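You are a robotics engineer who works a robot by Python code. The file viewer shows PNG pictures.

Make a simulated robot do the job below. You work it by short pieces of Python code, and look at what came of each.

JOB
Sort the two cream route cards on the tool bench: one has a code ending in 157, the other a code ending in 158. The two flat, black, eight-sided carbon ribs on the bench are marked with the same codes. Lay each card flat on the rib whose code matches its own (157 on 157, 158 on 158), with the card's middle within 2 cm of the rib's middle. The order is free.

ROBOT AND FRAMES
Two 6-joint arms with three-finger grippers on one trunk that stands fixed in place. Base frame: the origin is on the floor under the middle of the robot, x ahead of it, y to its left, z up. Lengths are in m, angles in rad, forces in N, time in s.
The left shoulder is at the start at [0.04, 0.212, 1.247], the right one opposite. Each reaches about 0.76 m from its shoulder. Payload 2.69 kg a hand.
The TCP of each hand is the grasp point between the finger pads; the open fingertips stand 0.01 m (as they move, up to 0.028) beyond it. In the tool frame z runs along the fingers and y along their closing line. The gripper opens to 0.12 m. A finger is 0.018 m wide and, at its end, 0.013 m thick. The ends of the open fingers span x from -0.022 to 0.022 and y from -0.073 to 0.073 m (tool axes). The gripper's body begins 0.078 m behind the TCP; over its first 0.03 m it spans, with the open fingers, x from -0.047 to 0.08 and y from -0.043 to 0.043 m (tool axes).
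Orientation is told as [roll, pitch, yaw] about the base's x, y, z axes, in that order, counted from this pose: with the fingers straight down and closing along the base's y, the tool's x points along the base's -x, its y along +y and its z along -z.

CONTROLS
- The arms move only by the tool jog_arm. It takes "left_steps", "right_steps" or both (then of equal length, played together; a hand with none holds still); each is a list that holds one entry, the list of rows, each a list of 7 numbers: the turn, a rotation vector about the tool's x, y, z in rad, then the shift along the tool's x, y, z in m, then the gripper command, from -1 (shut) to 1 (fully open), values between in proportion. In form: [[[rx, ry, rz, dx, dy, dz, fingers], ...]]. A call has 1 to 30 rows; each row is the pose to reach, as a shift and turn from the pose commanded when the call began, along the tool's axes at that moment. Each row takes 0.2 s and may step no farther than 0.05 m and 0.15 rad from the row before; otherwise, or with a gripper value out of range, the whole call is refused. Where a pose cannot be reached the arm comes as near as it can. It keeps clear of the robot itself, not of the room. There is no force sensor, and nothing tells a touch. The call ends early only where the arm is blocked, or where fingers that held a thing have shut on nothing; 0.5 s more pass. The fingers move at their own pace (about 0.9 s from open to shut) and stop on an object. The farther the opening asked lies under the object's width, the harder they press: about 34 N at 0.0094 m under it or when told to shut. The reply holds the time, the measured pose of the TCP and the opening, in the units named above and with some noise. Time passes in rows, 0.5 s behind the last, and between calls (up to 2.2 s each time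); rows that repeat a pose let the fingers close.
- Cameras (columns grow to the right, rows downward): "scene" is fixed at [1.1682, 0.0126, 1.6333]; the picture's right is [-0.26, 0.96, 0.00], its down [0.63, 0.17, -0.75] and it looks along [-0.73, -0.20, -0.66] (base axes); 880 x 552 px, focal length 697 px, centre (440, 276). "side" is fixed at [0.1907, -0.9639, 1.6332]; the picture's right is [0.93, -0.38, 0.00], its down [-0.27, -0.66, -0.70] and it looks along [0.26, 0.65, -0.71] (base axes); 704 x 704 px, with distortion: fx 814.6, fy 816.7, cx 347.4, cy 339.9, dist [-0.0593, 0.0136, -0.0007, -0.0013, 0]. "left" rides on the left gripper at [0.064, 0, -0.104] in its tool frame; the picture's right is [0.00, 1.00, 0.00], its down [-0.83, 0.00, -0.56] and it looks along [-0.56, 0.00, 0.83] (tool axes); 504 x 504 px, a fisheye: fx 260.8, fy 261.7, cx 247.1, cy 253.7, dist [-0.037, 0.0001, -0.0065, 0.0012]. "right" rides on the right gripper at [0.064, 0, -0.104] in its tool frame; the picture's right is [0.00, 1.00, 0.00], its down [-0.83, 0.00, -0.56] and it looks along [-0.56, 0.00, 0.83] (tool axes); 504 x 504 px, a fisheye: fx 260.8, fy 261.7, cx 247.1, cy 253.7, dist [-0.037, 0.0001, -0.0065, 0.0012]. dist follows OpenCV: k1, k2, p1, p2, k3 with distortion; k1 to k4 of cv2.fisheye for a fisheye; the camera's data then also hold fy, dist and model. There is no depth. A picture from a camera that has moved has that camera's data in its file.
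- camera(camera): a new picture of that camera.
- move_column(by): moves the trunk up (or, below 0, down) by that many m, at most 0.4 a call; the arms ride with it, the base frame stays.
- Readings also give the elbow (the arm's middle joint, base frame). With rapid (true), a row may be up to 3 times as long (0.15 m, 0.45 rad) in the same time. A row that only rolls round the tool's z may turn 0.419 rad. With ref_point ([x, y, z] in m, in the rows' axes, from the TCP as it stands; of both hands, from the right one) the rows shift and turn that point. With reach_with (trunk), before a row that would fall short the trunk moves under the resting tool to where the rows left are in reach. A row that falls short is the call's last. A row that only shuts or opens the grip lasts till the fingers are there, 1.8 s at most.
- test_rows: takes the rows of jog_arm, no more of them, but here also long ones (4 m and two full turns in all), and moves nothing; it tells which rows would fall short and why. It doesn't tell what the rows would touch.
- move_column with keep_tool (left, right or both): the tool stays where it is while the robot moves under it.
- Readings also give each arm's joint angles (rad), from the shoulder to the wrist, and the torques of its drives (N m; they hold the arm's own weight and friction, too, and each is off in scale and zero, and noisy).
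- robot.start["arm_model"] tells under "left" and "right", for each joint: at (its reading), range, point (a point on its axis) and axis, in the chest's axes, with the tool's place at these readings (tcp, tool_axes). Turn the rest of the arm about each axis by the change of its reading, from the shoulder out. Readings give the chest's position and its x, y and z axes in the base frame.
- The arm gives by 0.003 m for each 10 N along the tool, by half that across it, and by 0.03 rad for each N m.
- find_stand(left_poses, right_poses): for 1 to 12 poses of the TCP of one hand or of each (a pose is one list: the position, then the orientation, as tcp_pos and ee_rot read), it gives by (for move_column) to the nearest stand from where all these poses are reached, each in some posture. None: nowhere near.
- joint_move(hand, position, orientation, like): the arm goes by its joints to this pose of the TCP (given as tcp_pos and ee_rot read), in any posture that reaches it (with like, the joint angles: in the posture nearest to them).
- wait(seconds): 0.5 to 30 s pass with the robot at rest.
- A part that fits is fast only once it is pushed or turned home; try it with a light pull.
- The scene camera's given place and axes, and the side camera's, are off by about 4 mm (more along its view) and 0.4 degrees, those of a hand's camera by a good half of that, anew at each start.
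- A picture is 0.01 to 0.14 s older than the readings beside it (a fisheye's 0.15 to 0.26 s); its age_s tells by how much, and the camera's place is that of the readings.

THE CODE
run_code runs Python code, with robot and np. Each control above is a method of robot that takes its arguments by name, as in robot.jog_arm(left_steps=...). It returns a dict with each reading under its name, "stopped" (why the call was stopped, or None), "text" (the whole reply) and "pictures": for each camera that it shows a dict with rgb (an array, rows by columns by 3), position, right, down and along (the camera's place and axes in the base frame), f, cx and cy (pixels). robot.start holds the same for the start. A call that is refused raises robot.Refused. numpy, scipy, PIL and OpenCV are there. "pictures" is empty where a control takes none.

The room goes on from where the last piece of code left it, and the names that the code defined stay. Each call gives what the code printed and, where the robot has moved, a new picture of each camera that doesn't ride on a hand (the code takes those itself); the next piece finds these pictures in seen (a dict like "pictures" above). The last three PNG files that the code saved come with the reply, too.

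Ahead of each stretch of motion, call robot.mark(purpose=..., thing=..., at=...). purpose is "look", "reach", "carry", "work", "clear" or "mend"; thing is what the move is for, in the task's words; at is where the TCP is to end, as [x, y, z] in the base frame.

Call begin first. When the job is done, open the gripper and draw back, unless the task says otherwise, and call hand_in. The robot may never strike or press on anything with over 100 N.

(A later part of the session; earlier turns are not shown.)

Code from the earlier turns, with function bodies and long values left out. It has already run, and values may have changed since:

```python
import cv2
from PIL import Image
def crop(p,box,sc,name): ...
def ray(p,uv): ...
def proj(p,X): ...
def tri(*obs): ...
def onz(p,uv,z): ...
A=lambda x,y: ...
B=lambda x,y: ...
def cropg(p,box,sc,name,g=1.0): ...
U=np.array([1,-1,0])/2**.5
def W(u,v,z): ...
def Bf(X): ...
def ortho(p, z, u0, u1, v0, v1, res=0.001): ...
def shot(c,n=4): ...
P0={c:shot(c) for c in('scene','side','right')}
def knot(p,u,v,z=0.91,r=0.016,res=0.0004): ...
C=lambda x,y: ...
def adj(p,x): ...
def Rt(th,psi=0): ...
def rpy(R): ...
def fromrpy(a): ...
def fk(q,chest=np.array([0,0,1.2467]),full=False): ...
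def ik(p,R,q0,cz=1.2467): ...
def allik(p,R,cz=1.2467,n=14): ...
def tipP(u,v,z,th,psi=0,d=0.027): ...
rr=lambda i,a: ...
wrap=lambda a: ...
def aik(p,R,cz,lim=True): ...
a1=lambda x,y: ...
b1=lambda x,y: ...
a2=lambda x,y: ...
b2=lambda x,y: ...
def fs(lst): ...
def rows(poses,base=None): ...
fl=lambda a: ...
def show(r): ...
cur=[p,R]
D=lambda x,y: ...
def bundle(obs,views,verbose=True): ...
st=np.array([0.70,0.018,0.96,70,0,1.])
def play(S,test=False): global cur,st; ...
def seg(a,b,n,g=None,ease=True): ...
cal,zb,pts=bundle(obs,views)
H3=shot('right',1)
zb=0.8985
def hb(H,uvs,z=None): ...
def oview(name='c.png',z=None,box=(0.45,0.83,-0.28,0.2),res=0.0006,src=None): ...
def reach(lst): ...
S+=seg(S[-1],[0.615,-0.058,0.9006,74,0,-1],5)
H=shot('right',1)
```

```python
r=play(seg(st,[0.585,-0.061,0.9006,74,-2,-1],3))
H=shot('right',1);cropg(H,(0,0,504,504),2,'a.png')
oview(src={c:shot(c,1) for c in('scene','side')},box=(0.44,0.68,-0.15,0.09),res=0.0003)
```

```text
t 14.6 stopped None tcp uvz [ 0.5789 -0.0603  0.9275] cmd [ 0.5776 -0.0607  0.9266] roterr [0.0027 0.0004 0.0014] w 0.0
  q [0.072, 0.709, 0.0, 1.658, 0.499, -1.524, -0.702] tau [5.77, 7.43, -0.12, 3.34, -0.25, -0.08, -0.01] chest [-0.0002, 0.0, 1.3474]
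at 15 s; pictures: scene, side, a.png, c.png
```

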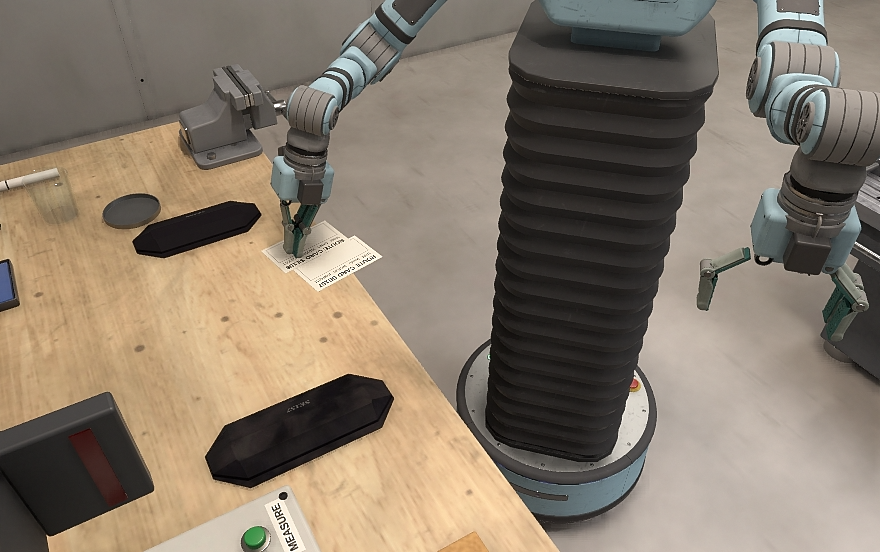

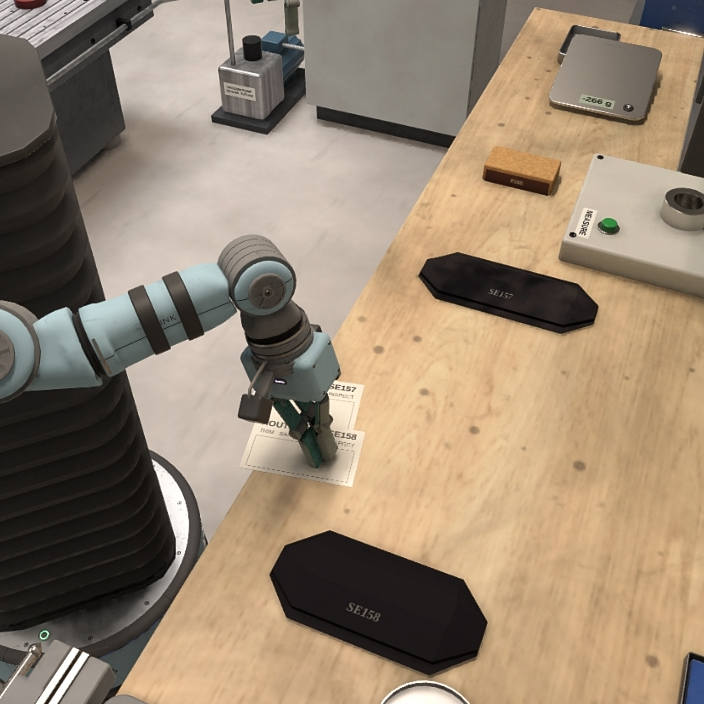

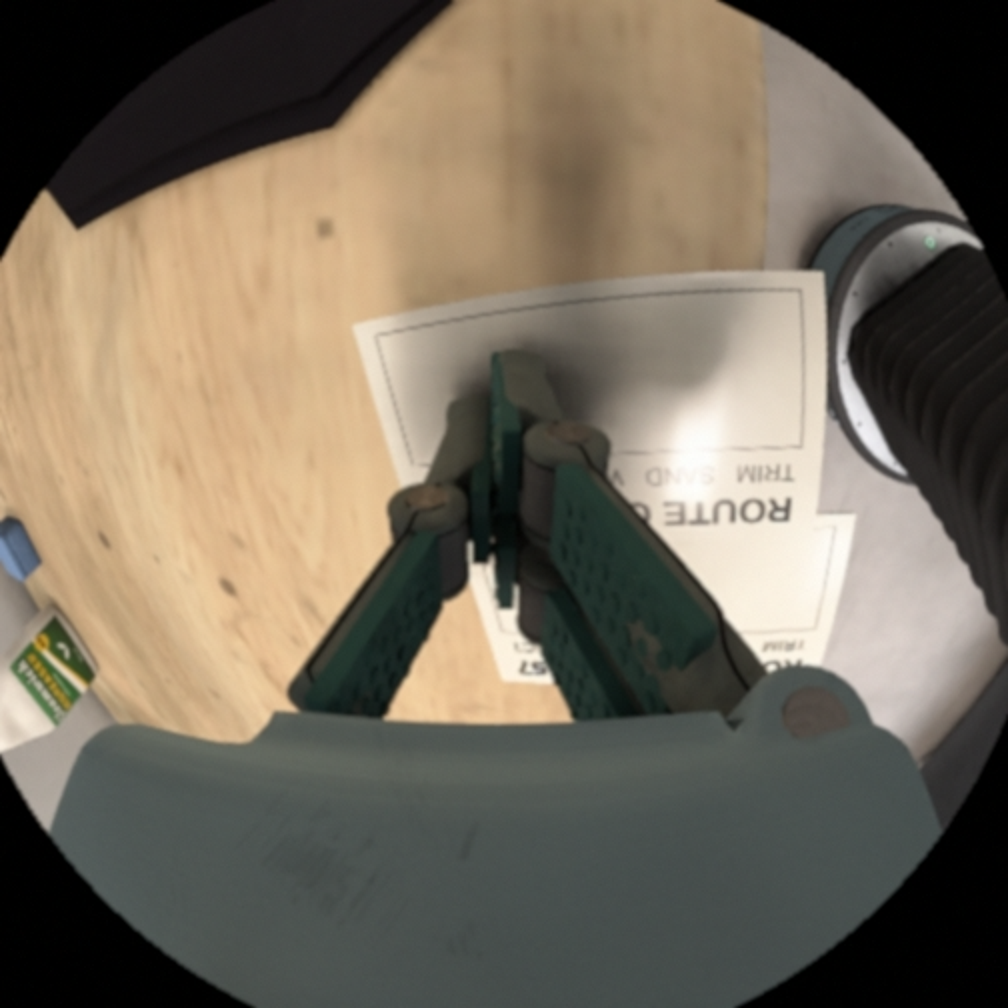

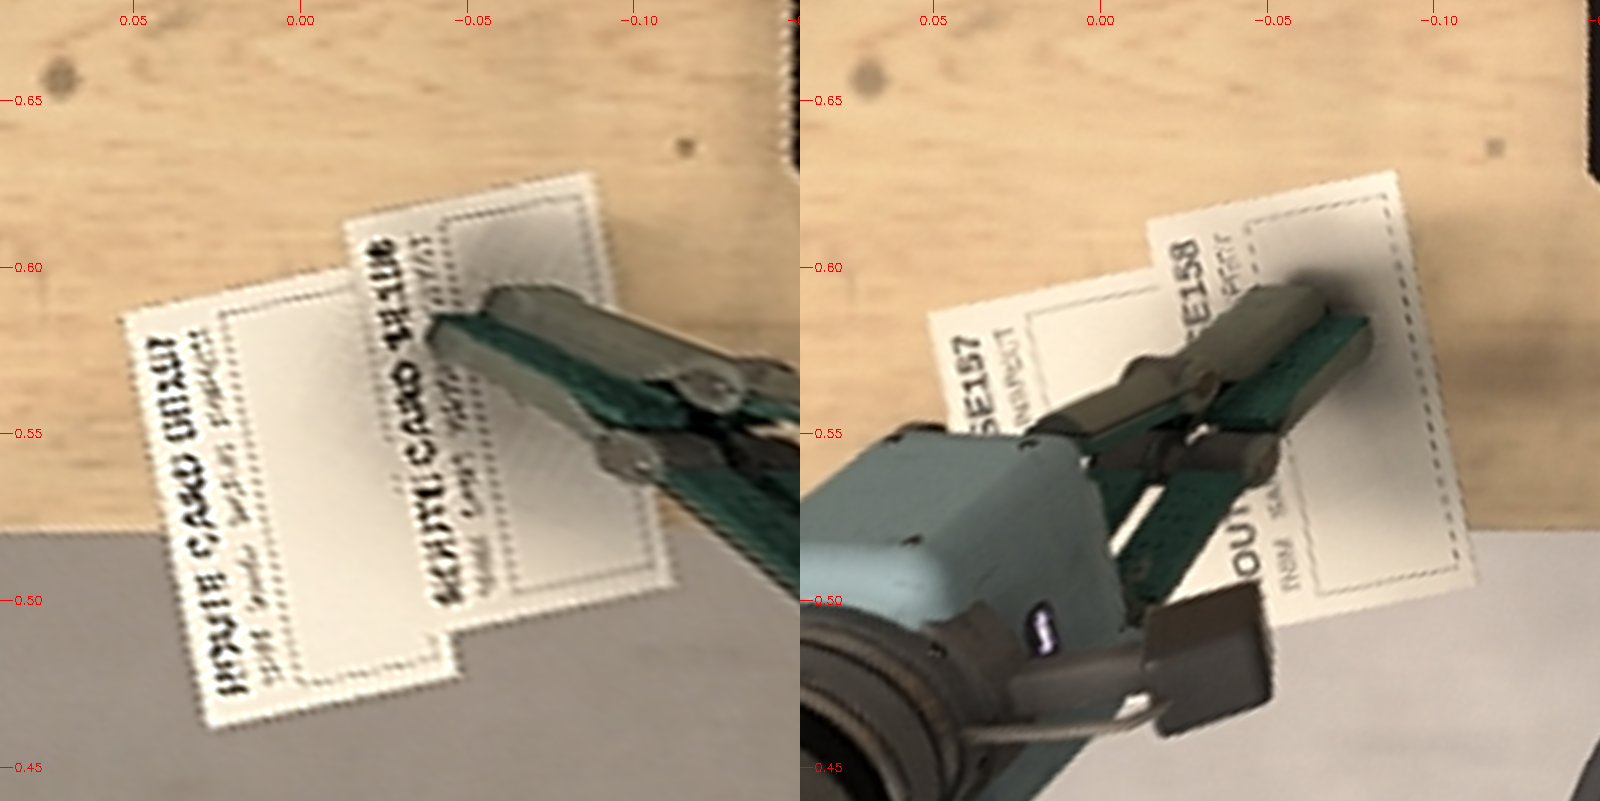

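```python
from scipy.interpolate import PchipInterpolator
def spl(wps,ns):
    t=np.r_[0,np.cumsum(ns)];f=PchipInterpolator(t,np.array([st]+[np.array(w,float) for w in wps]))
    S=f(np.arange(1,t[-1]+1));S[:,5]=np.clip(S[:,5],-1,1);return list(S)
G=lambda w:w/0.06-1
S=spl([[0.584,-0.061,0.912,73,-2,-1],[0.55,-0.07,0.945,52,3,G(0.02)],[0.50,-0.082,0.947,28,8,G(0.04)],[0.470,-0.087,0.926,10,11,G(0.04)],[0.478,-0.081,0.901,0,11,G(0.04)]],[2,4,4,3,3])
t_=play(S,True);print(t_)
if t_.startswith('every'):
    robot.mark(purpose='reach',thing='route card 158',at=fl(tipP(0.511,-0.074,0.901,0,11)[0]))
    r=play(S)
    H=shot('right',1);cropg(H,(0,0,504,504),2,'a.png')
    oview(src={c:shot(c,1) for c in('scene','side')},box=(0.44,0.68,-0.15,0.09),res=0.0003)
```

```text
every row is in reach
t 18.1 stopped None tcp uvz [ 0.4518 -0.0859  0.8997] cmd [ 0.4515 -0.0862  0.901 ] roterr [ 0.0012 -0.0006 -0.001 ] w 0.0404
  q [-0.525, 0.124, 0.0, 1.354, -2.255, -0.894, 1.045] tau [-1.05, 2.5, -0.11, 4.18, -0.67, -1.28, -0.01] chest [0.0003, -0.0004, 1.3474]
at 18 s; pictures: scene, side, a.png, c.png
```

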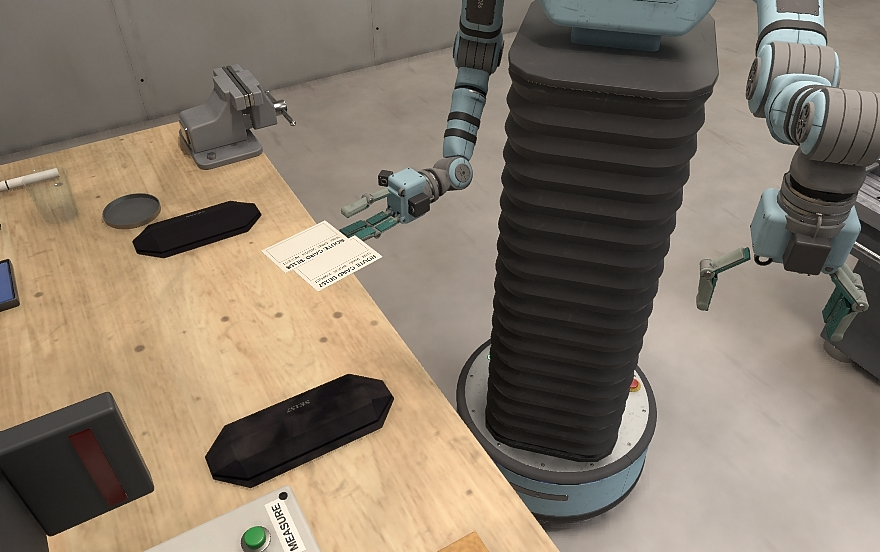

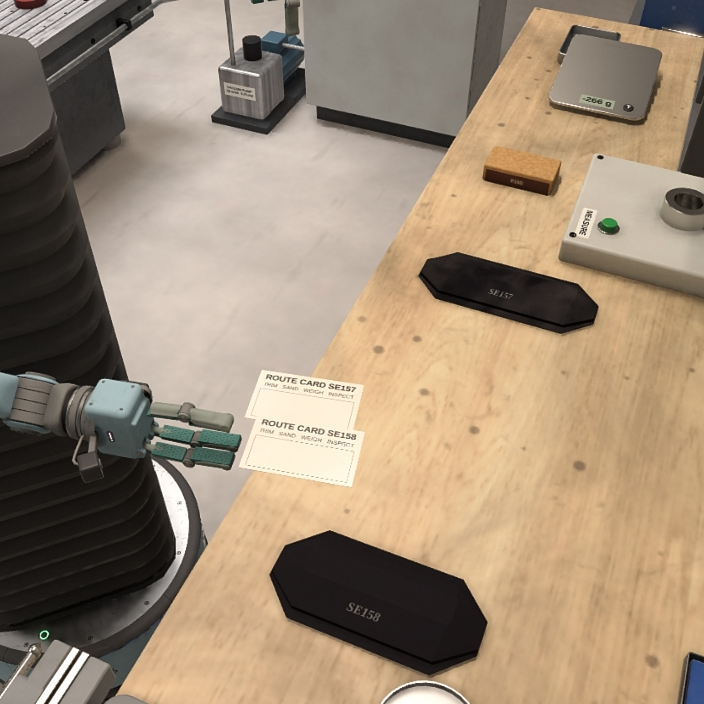

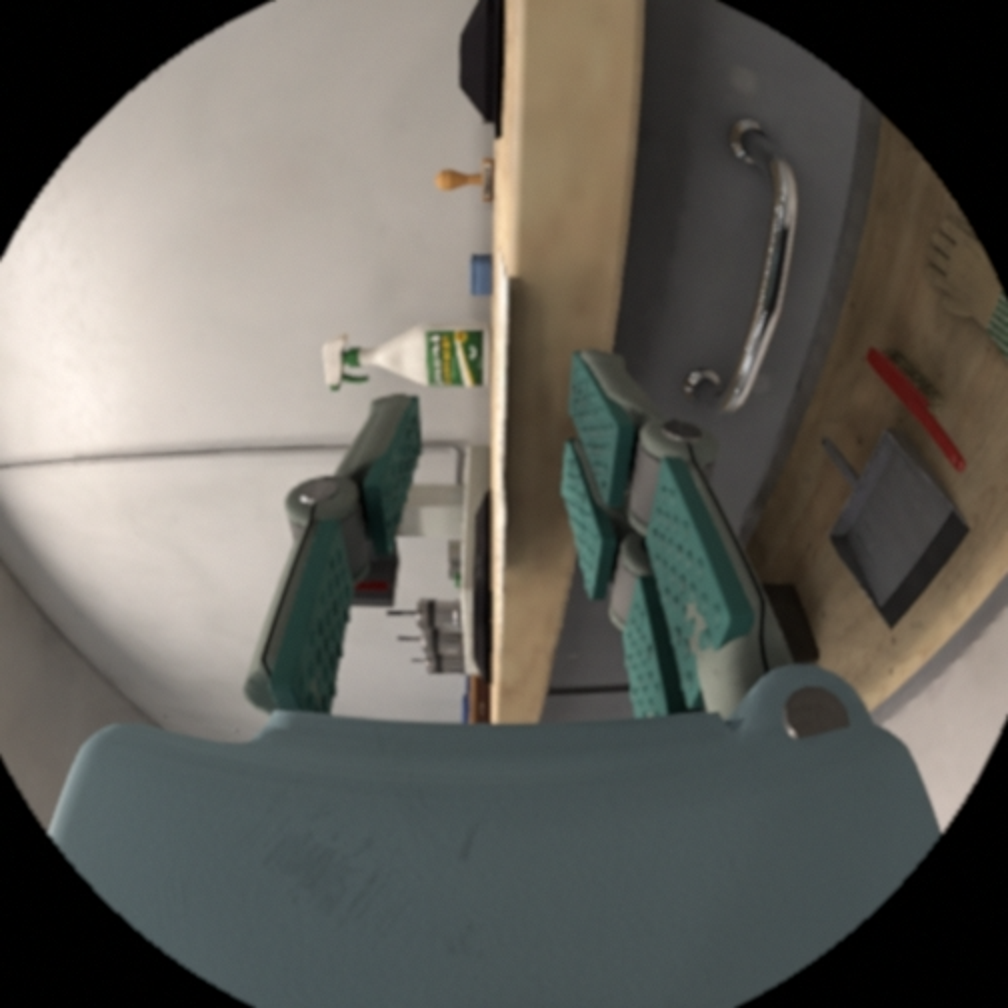

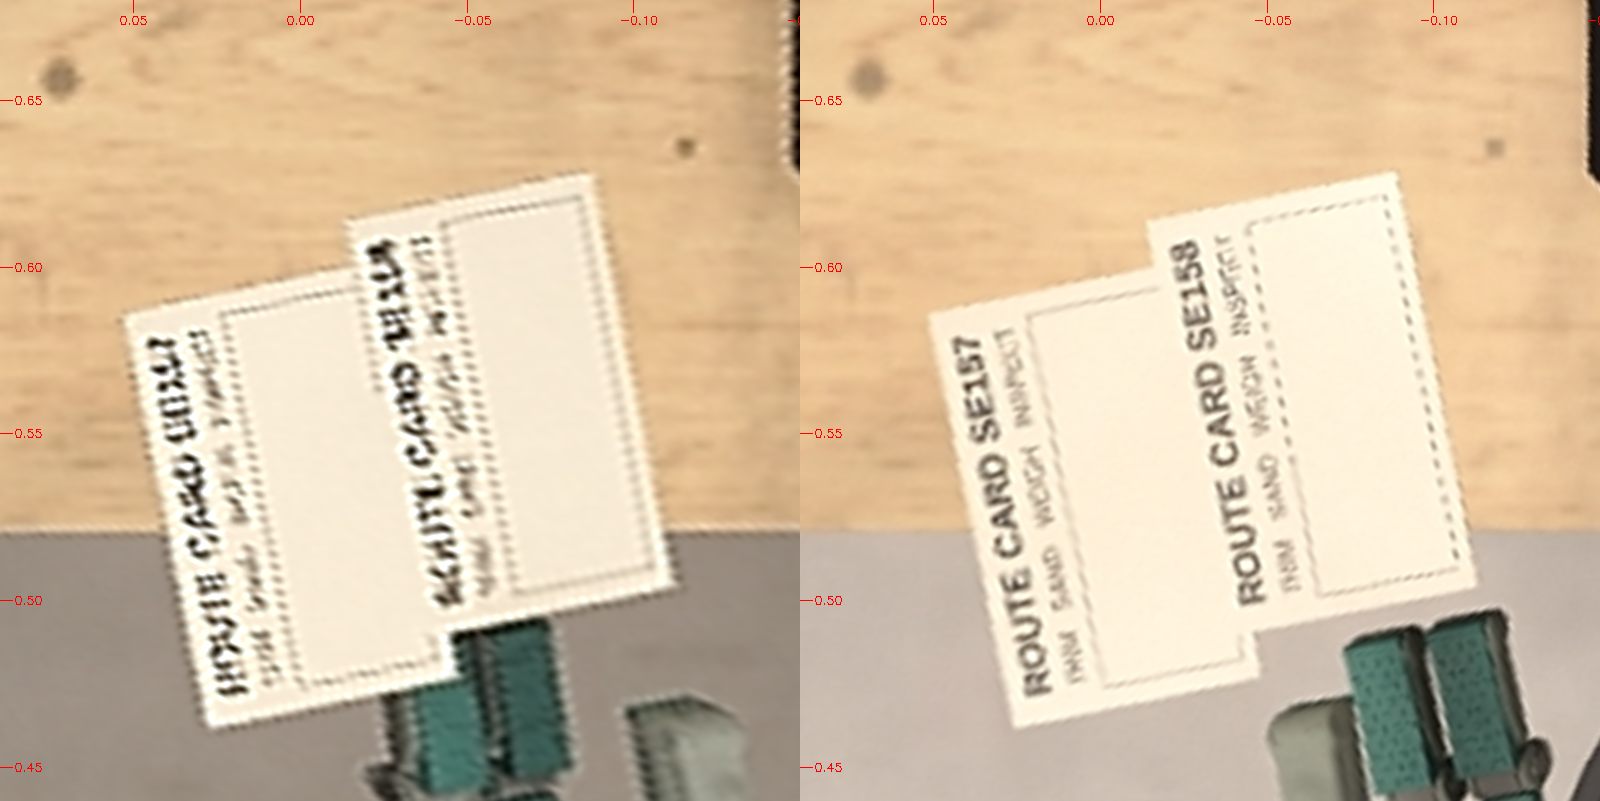

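```python
Sd=adj(seen['side'],cal['side']);Sc=adj(seen['scene'],cal['scene'])
def markpts(p,X,box,sc,name,g=0.8):
    a=((np.asarray(p['rgb'])/255.)**g*255).astype(np.uint8)
    im=Image.fromarray(a).crop(box);im=np.array(im.resize((im.width*sc,im.height*sc),Image.BICUBIC))
    for q in proj(p,np.array(X)):
        cv2.circle(im,(int((q[0]+.5-box[0])*sc),int((q[1]+.5-box[1])*sc)),3,(255,0,0),-1)
    Image.fromarray(im).save(name)
X=[cur[0]+cur[1]@np.array(a) for a in[(.022,.02,.028),(.004,.02,.028),(-.004,.02,.028),(-.022,.02,.028),(.009,-.02,.028),(-.009,-.02,.028),(.009,-.033,.028),(-.009,-.033,.028)]]
markpts(Sd,X,(180,390,290,490),9,'a.png');markpts(Sc,X,(310,180,410,270),9,'b.png')
cropg(H,(180,110,320,310),6,'c.png')
h=adj(H,cal['right']);print(Bf(h['position']))
for uv,u in[(D(510,277),0.5045),(D(505,500),0.477),(D(518,200),0.5205),(D(499,700),0.5205)]:
    o,d=ray(h,uv);print(Bf(o+d*(u-o@U)/(d@U)))
```

```text
[ 0.3636 -0.1644  0.8994]
[ 0.5045 -0.115   0.8952]
[ 0.477  -0.0551  0.8957]
[ 0.5205 -0.1351  0.8929]
[0.5205 0.1871 0.8935]
at 18 s; pictures: a.png, b.png, c.png
```

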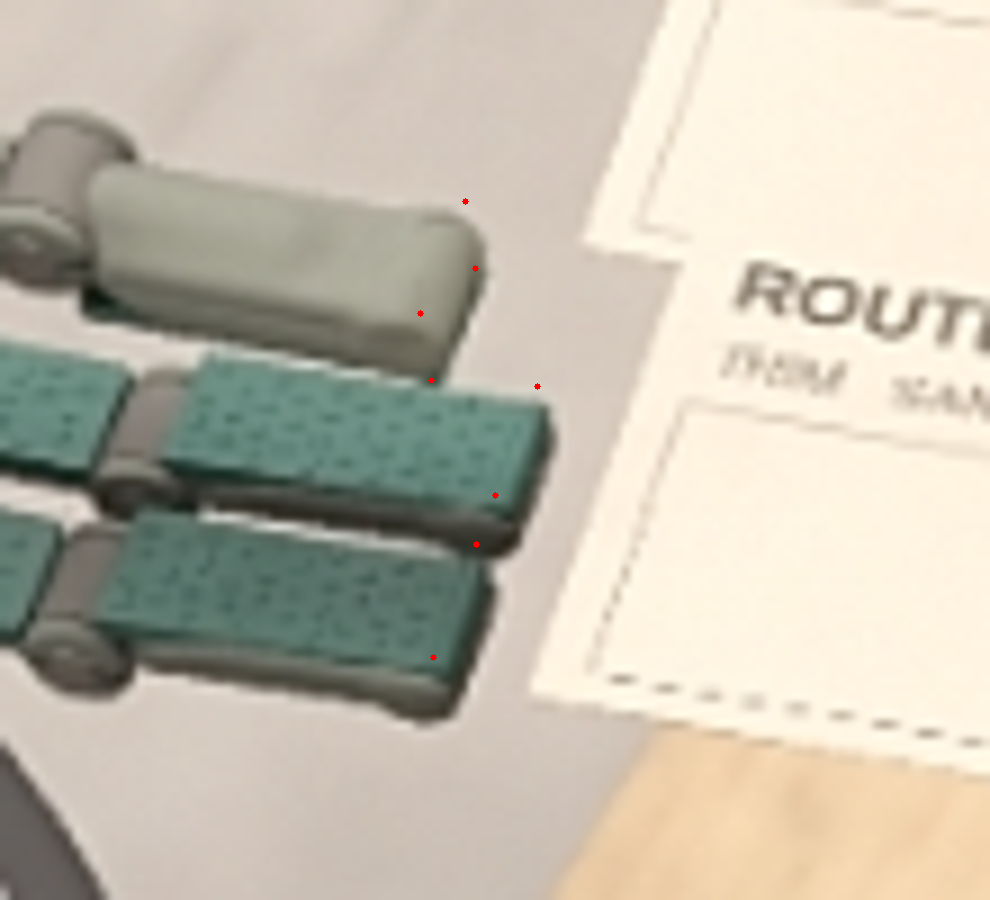

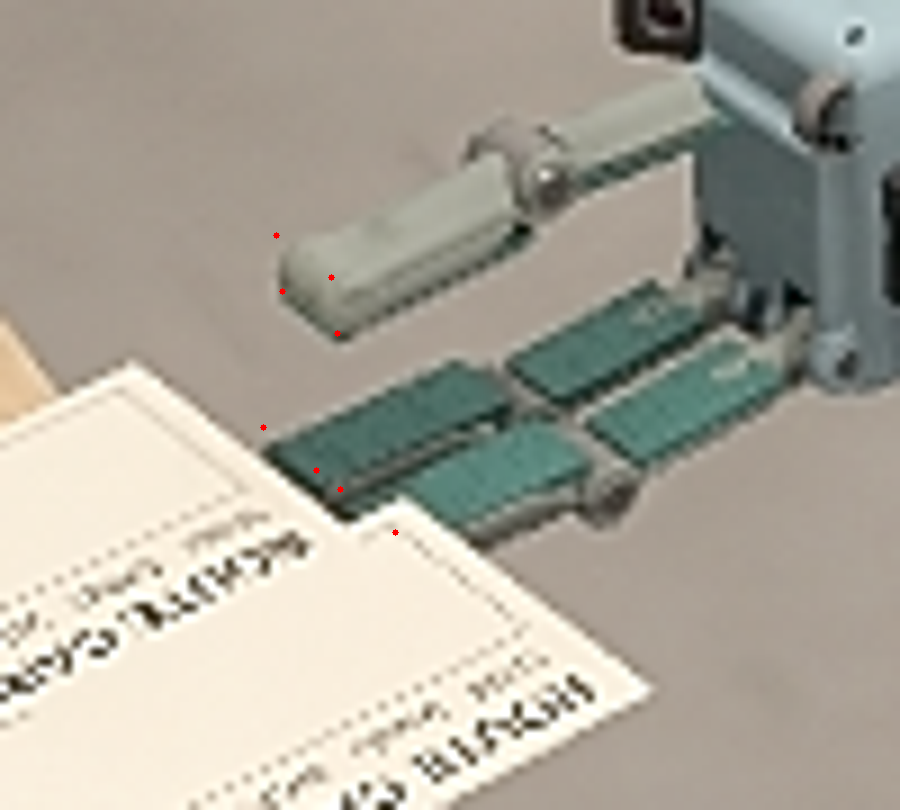

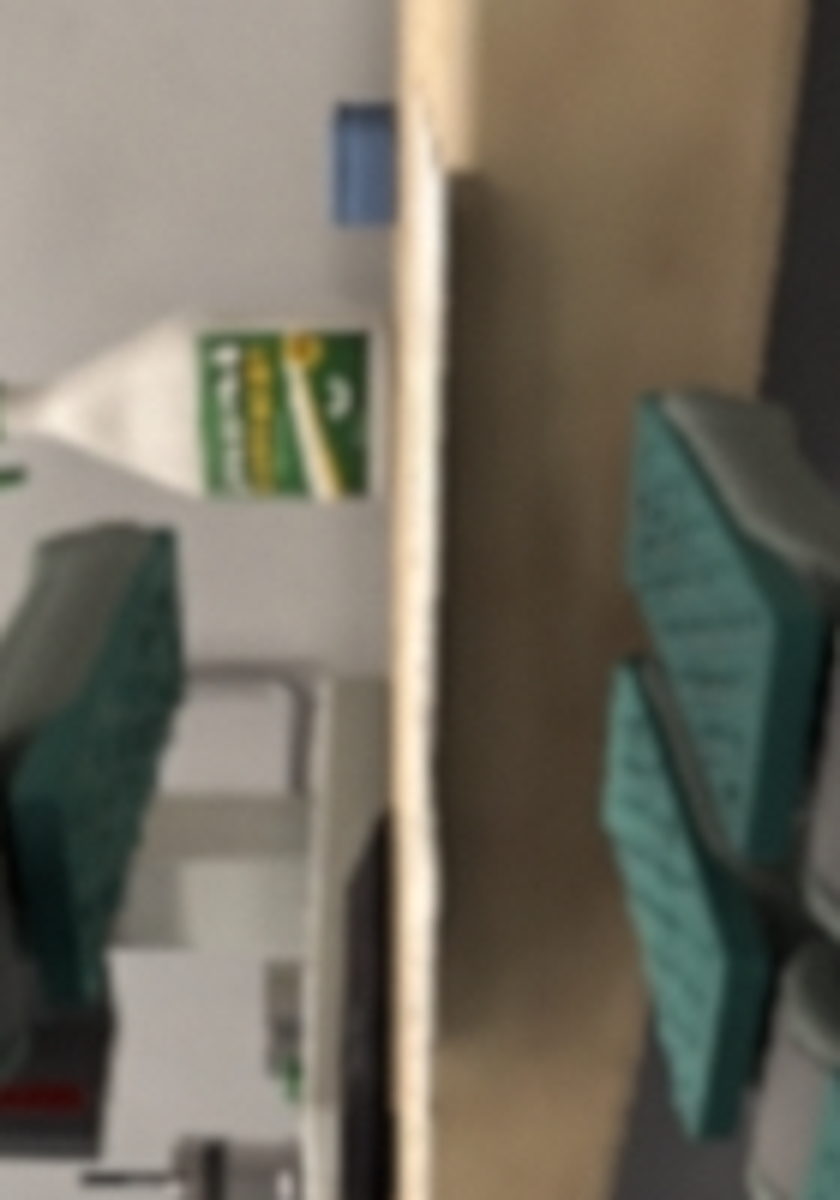

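```python
zb=0.897
S=seg(st,[0.5105,-0.0742,0.8995,0,11,G(0.024)],4)
S+=[[0.5105,-0.0742,0.8995,0,11,-1]]
r=play(S)
H=shot('right',1);cropg(H,(0,0,504,504),2,'a.png')
oview(src={c:shot(c,1) for c in('scene','side')},box=(0.44,0.68,-0.15,0.09),res=0.0003)
```

```text
t 20.0 stopped None tcp uvz [ 0.4846 -0.0795  0.9006] cmd [ 0.484  -0.0794  0.8995] roterr [ 0.0032 -0.0006 -0.001 ] w 0.0004
  q [-0.449, 0.169, 0.0, 1.314, -2.199, -0.855, 1.026] tau [-0.01, 2.45, -0.13, 3.45, -0.51, -0.87, -0.05] chest [-0.0003, -0.0001, 1.3474]
at 20 s; pictures: scene, side, a.png, c.png
```

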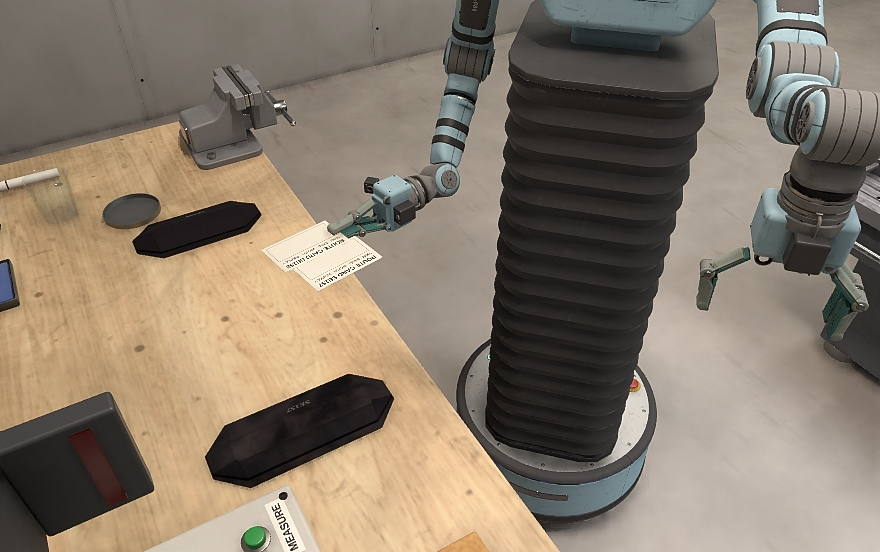

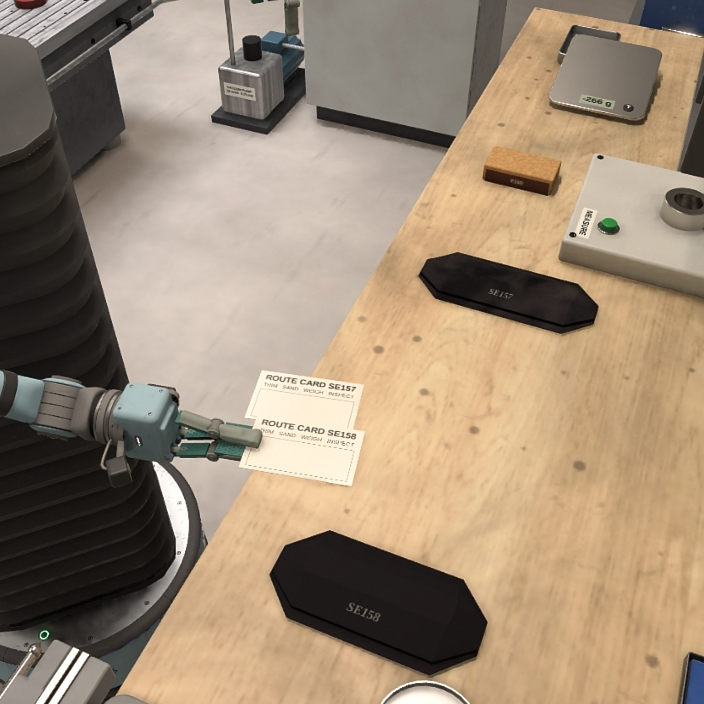

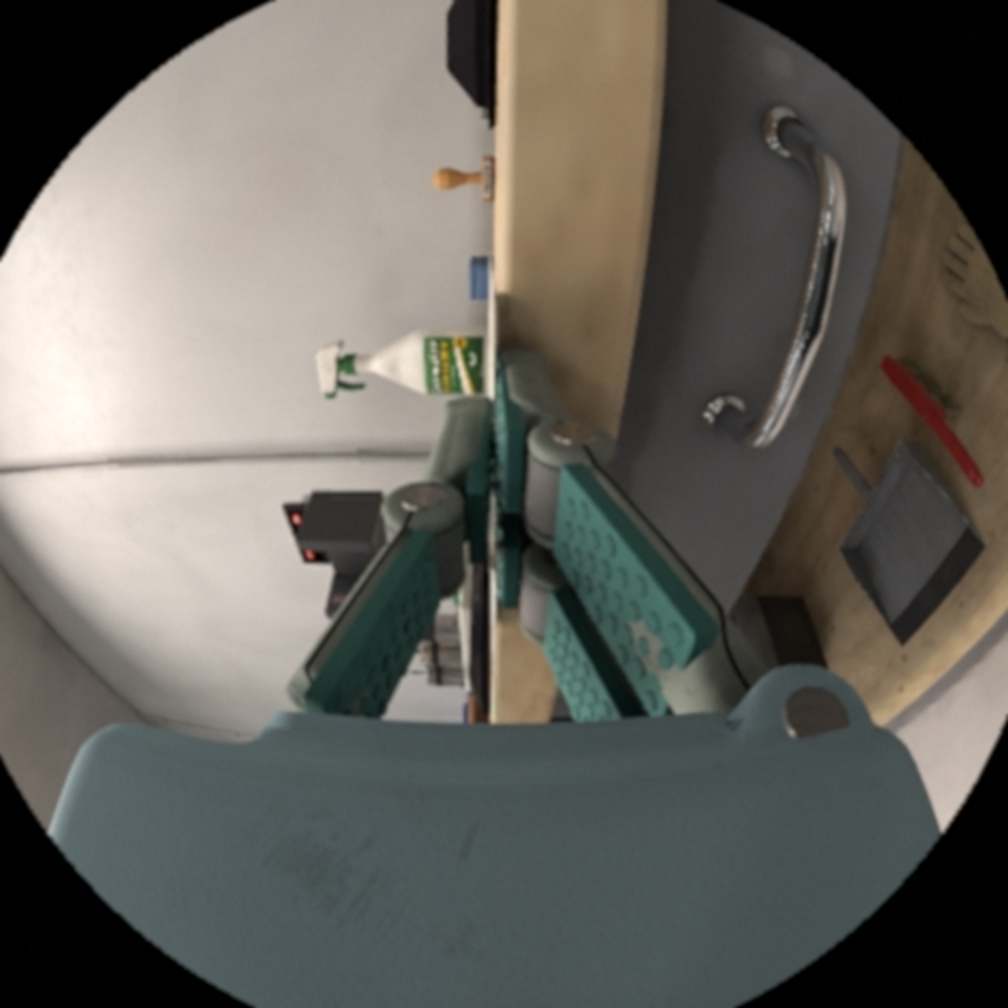

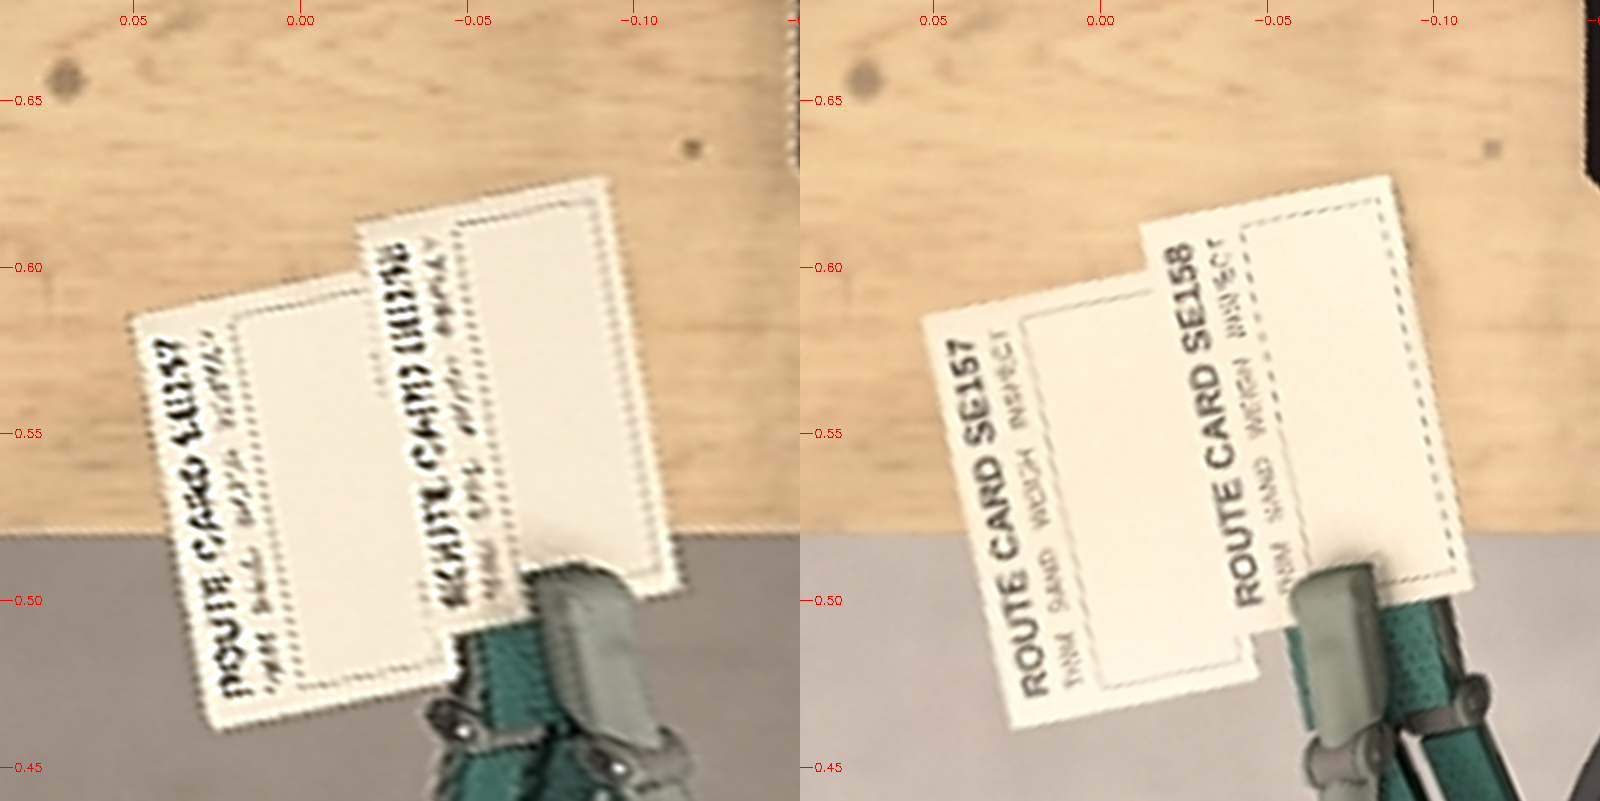

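```python
Q={c:adj(P0[c],cal[c]) for c in P0}
T3=lambda a,b:Bf(tri((Q['scene'],a),(Q['side'],b))[0])
rib158=np.mean([T3(a1(70,462),b1(1112,678)),T3(a1(105,545),b1(1163,538)),T3(a1(1215,203),b1(152,153)),T3(a1(1163,122),b1(85,278))],0)
rib157=np.mean([T3(a2(60,580),b2(1290,553)),T3(a2(105,685),b2(1317,463)),T3(a2(1180,207),b2(123,135)),T3(a2(1127,121),b2(75,226))],0)
print(rib158,rib157,T3(a1(232,375),b1(965,545)))
h=adj(H,cal['right']);o,d=ray(h,D(447,50));print(Bf(o+d*(0.63-o@U)/(d@U)))
for uv in[D(448,18),D(447,68)]:
    o,d=ray(h,uv);print(Bf(o+d*(0.63-o@U)/(d@U)))
zr=0.917;th=28;Lf=0.112
Fu=rib158[0]+0.0635+0.002;vv=rib158[1]-0.001
tgt=[Fu-Lf*np.cos(np.radians(th)),vv,zr+Lf*np.sin(np.radians(th)),th,0,-1]
hov=np.array(tgt)+[0,0,0.010,0,0,0]
S=spl([[0.511,-0.077,0.925,0,11,-1],[0.58,-0.145,0.985,12,5,-1],hov],[3,4,5])
t_=play(S,True);print(t_,tgt)
if t_.startswith('every'):
    robot.mark(purpose='carry',thing='route card 158',at=fl(tipP(*tgt[:5])[0]))
    r=play(S)
    H=shot('right',1);cropg(H,(0,0,504,504),2,'a.png')
    Sd=adj(shot('side',1),cal['side']);Sc=adj(shot('scene',1),cal['scene'])
    X=[cur[0]+cur[1]@np.array([x-0.001,0,z]) for x in(-.038,.038) for z in(0.027-0.0145,0.027+Lf)]
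    markpts(Sd,X,(270,500,500,690),5,'b.png',0.6);markpts(Sc,X,(125,150,275,270),7,'c.png',0.6)
```

```text
[ 0.7016 -0.1982  0.9039] [0.7009 0.2811 0.905 ] [ 0.775  -0.2049  0.9166]
[ 0.63   -0.1868  0.9202]
[ 0.63   -0.2036  0.9198]
[ 0.63   -0.1777  0.9203]
every row is in reach [np.float64(0.668201124068153), np.float64(-0.19917437477538258), np.float64(0.9695808150320198), 28, 0, -1]
t 23.0 stopped None tcp uvz [ 0.6445 -0.1993  0.9925] cmd [ 0.6444 -0.1992  0.9923] roterr [-0.0011  0.0013 -0.0016] w 0.0004
  q [-0.696, 1.171, 0.0, 1.792, -0.37, -0.881, 0.389] tau [3.43, 8.57, -0.12, 1.65, -1.04, -0.57, -0.06] chest [-0.0003, -0.0004, 1.3474]
at 23 s; pictures: scene, side, a.png, b.png, c.png
```

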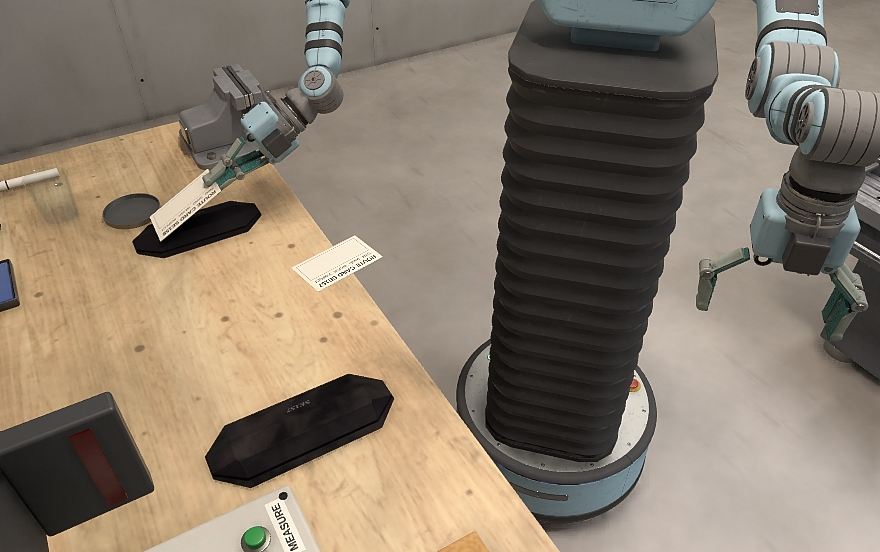

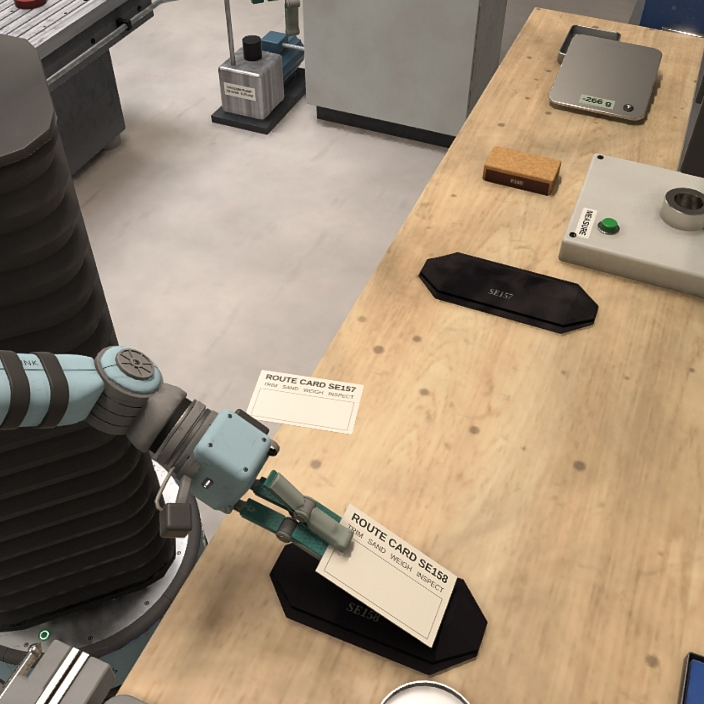

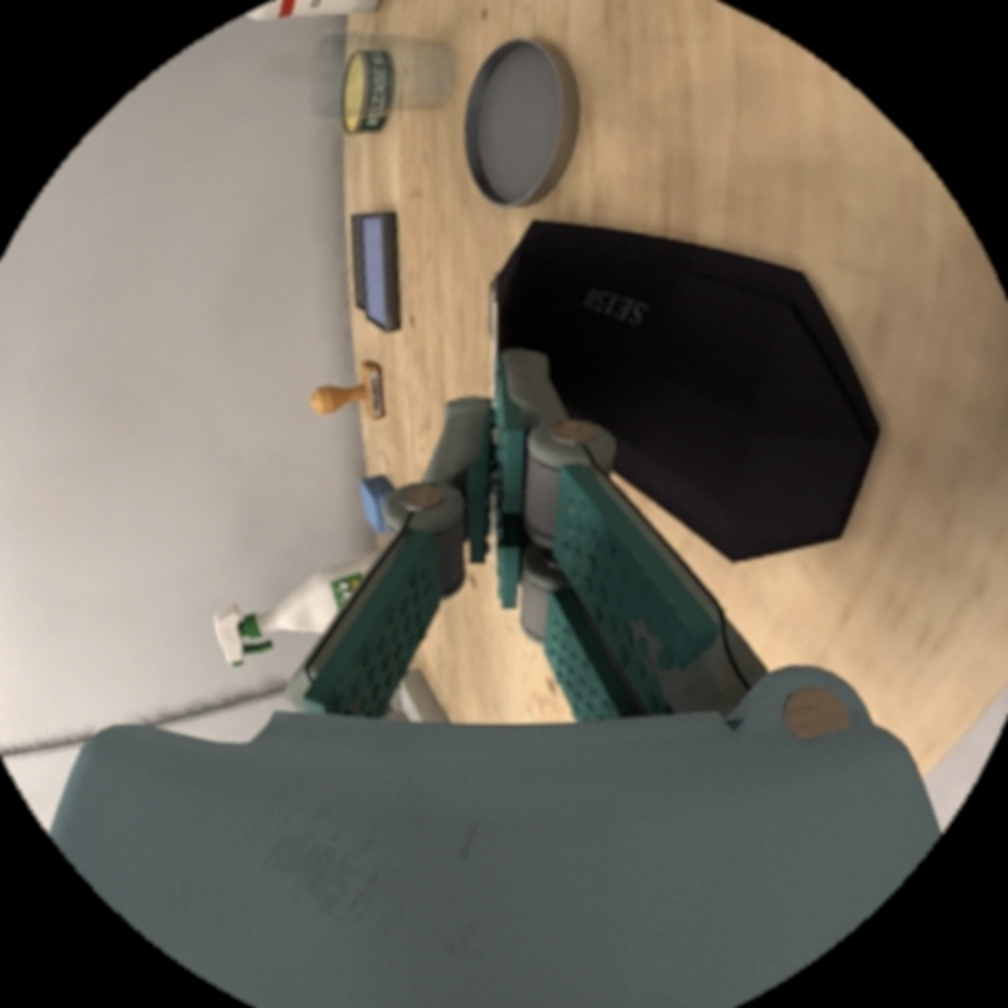

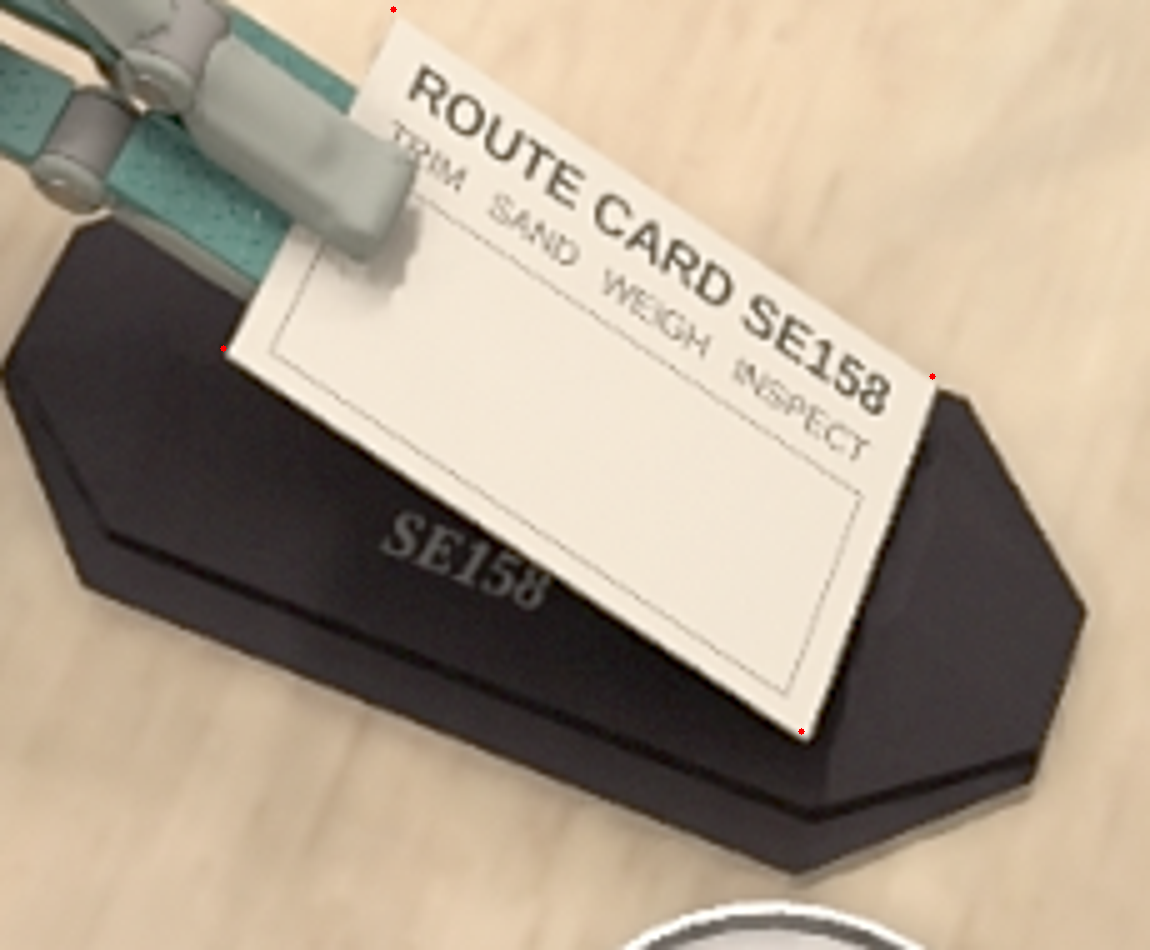

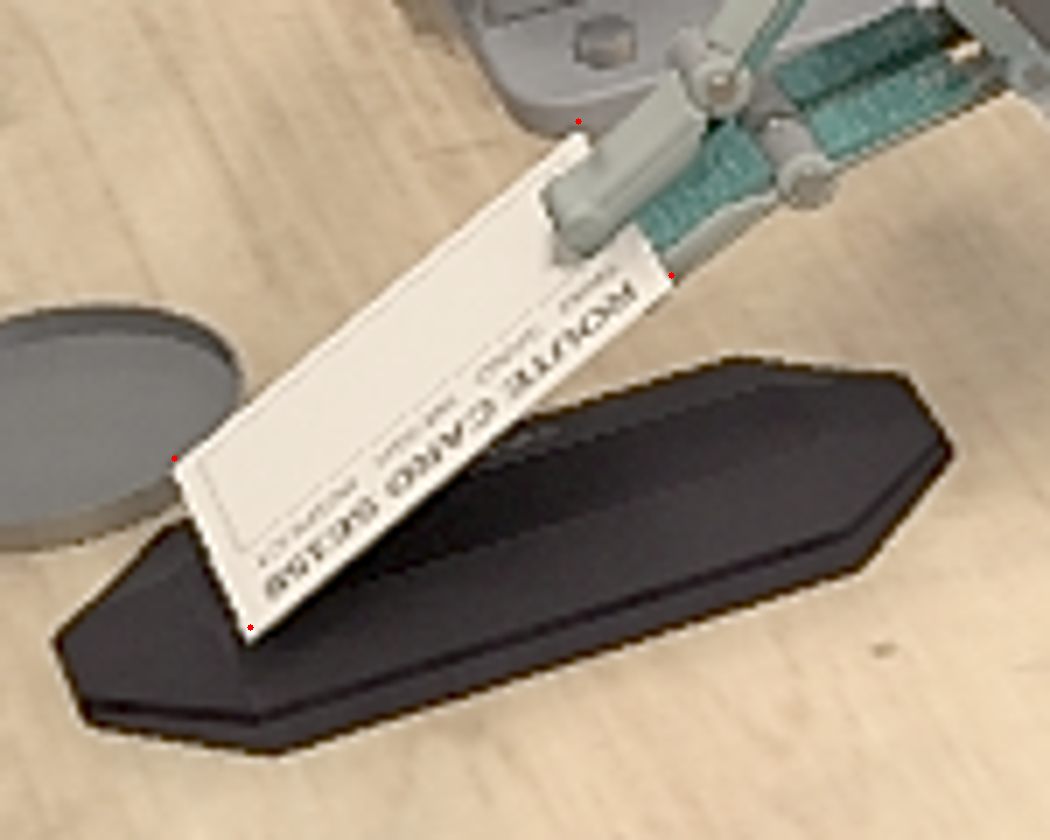

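```python
zr=0.9215;rad=np.radians
def lay(Fu,v,al,th,g,w,psi=0):
    E=np.array([Fu-0.1265*np.cos(rad(al)),zr+0.1265*np.sin(rad(al))])
    T=E+g*np.array([np.cos(rad(th)),-np.sin(rad(th))])+w/2*np.array([np.sin(rad(th)),np.cos(rad(th))])
    return np.array([T[0],v,T[1],th,psi,G(w)])
Fu=rib158[0]+0.0625;g=0.0145
p0=lay(Fu,vv,28,28,g,0)+[0,0,0.001,0,0,0]
p1=p0.copy();p1[5]=G(0.022)
S=seg(st,p0,2)+[p0,p1]+[lay(Fu,vv,a,t,g,0.022) for a,t in[(21.5,30),(18.5,34),(15,38.5),(12.2,42),(11,44)]]
e=S[-1]
back=[e+[-0.007,0,0,0,0,0],e+[-0.018,0,0,0,0,0],e+[-0.028,0,0,-1,0,0]]
print(np.array(S));t_=play(S+back,True);print(t_)
for a in S[-1:]+back: print([q.round(2).tolist() for q in aik(*tipP(*a[:5]),1.347) if q[5]<0][:1])
```

```text
[[ 0.6667 -0.1992  0.9773 28.     -0.     -1.    ]
 [ 0.6652 -0.1992  0.9751 28.      0.     -1.    ]
 [ 0.6652 -0.1992  0.9751 28.      0.     -1.    ]
 [ 0.6652 -0.1992  0.9751 28.      0.     -0.6333]
 [ 0.6645 -0.1992  0.9701 30.      0.     -0.6333]
 [ 0.6623 -0.1992  0.9627 34.      0.     -0.6333]
 [ 0.6601 -0.1992  0.9538 38.5     0.     -0.6333]
 [ 0.6586 -0.1992  0.9467 42.      0.     -0.6333]
 [ 0.658  -0.1992  0.9435 44.      0.     -0.6333]]
every row is in reach
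[[-0.66, 1.27, 0.0, 1.74, 0.1, -0.76, 0.13]]
[[-0.71, 1.29, 0.0, 1.77, 0.07, -0.77, 0.2]]
[[-0.77, 1.33, 0.0, 1.81, 0.02, -0.8, 0.3]]
[[-0.82, 1.33, 0.0, 1.85, -0.05, -0.83, 0.37]]
at 23 s; pictures: scene, side
```

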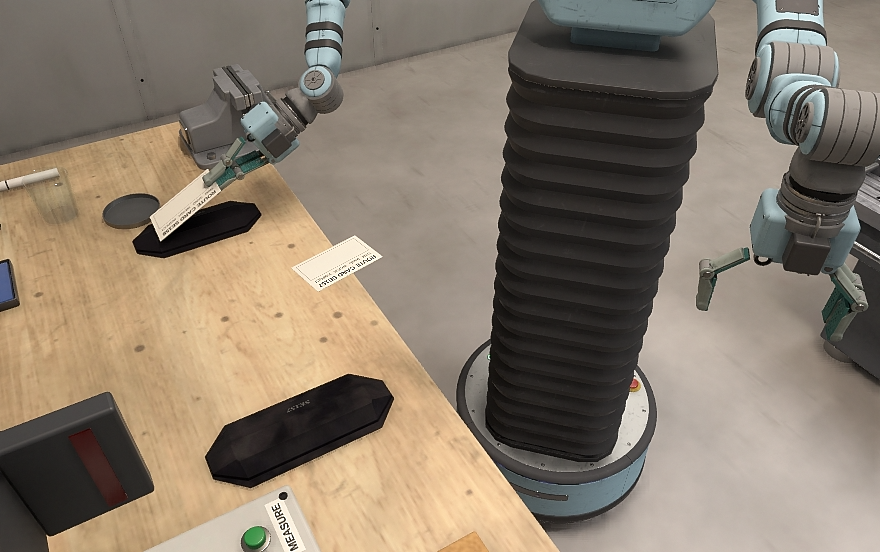

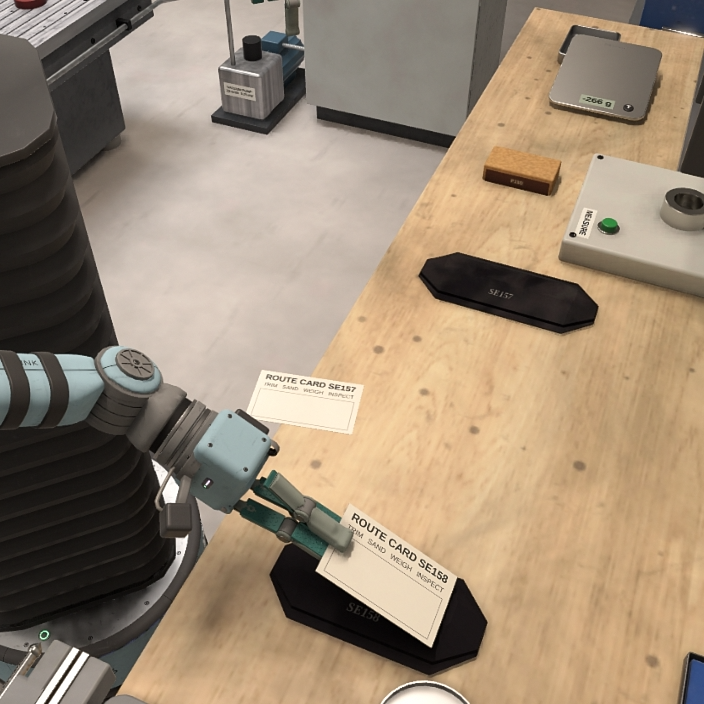

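```python
robot.mark(purpose='carry',thing='route card 158',at=fl(tipP(*e[:5])[0]))
r=play(S[:2]+S[3:])
H=shot('right',1);cropg(H,(0,0,504,504),2,'a.png',0.7)
cropg(shot('side',1),(260,480,500,690),5,'b.png',0.6);cropg(shot('scene',1),(125,150,275,270),7,'c.png',0.6)
```

```text
t 25.3 stopped None tcp uvz [ 0.6399 -0.1986  0.961 ] cmd [ 0.6386 -0.1992  0.9622] roterr [ 0.0012 -0.0017  0.0053] w 0.0221
  q [-0.656, 1.255, 0.0, 1.731, 0.096, -0.754, 0.126] tau [4.14, 9.18, -0.08, 1.34, -0.75, -0.19, -0.06] chest [0.0009, -0.0004, 1.3478]
at 25 s; pictures: scene, side, a.png, b.png, c.png
```

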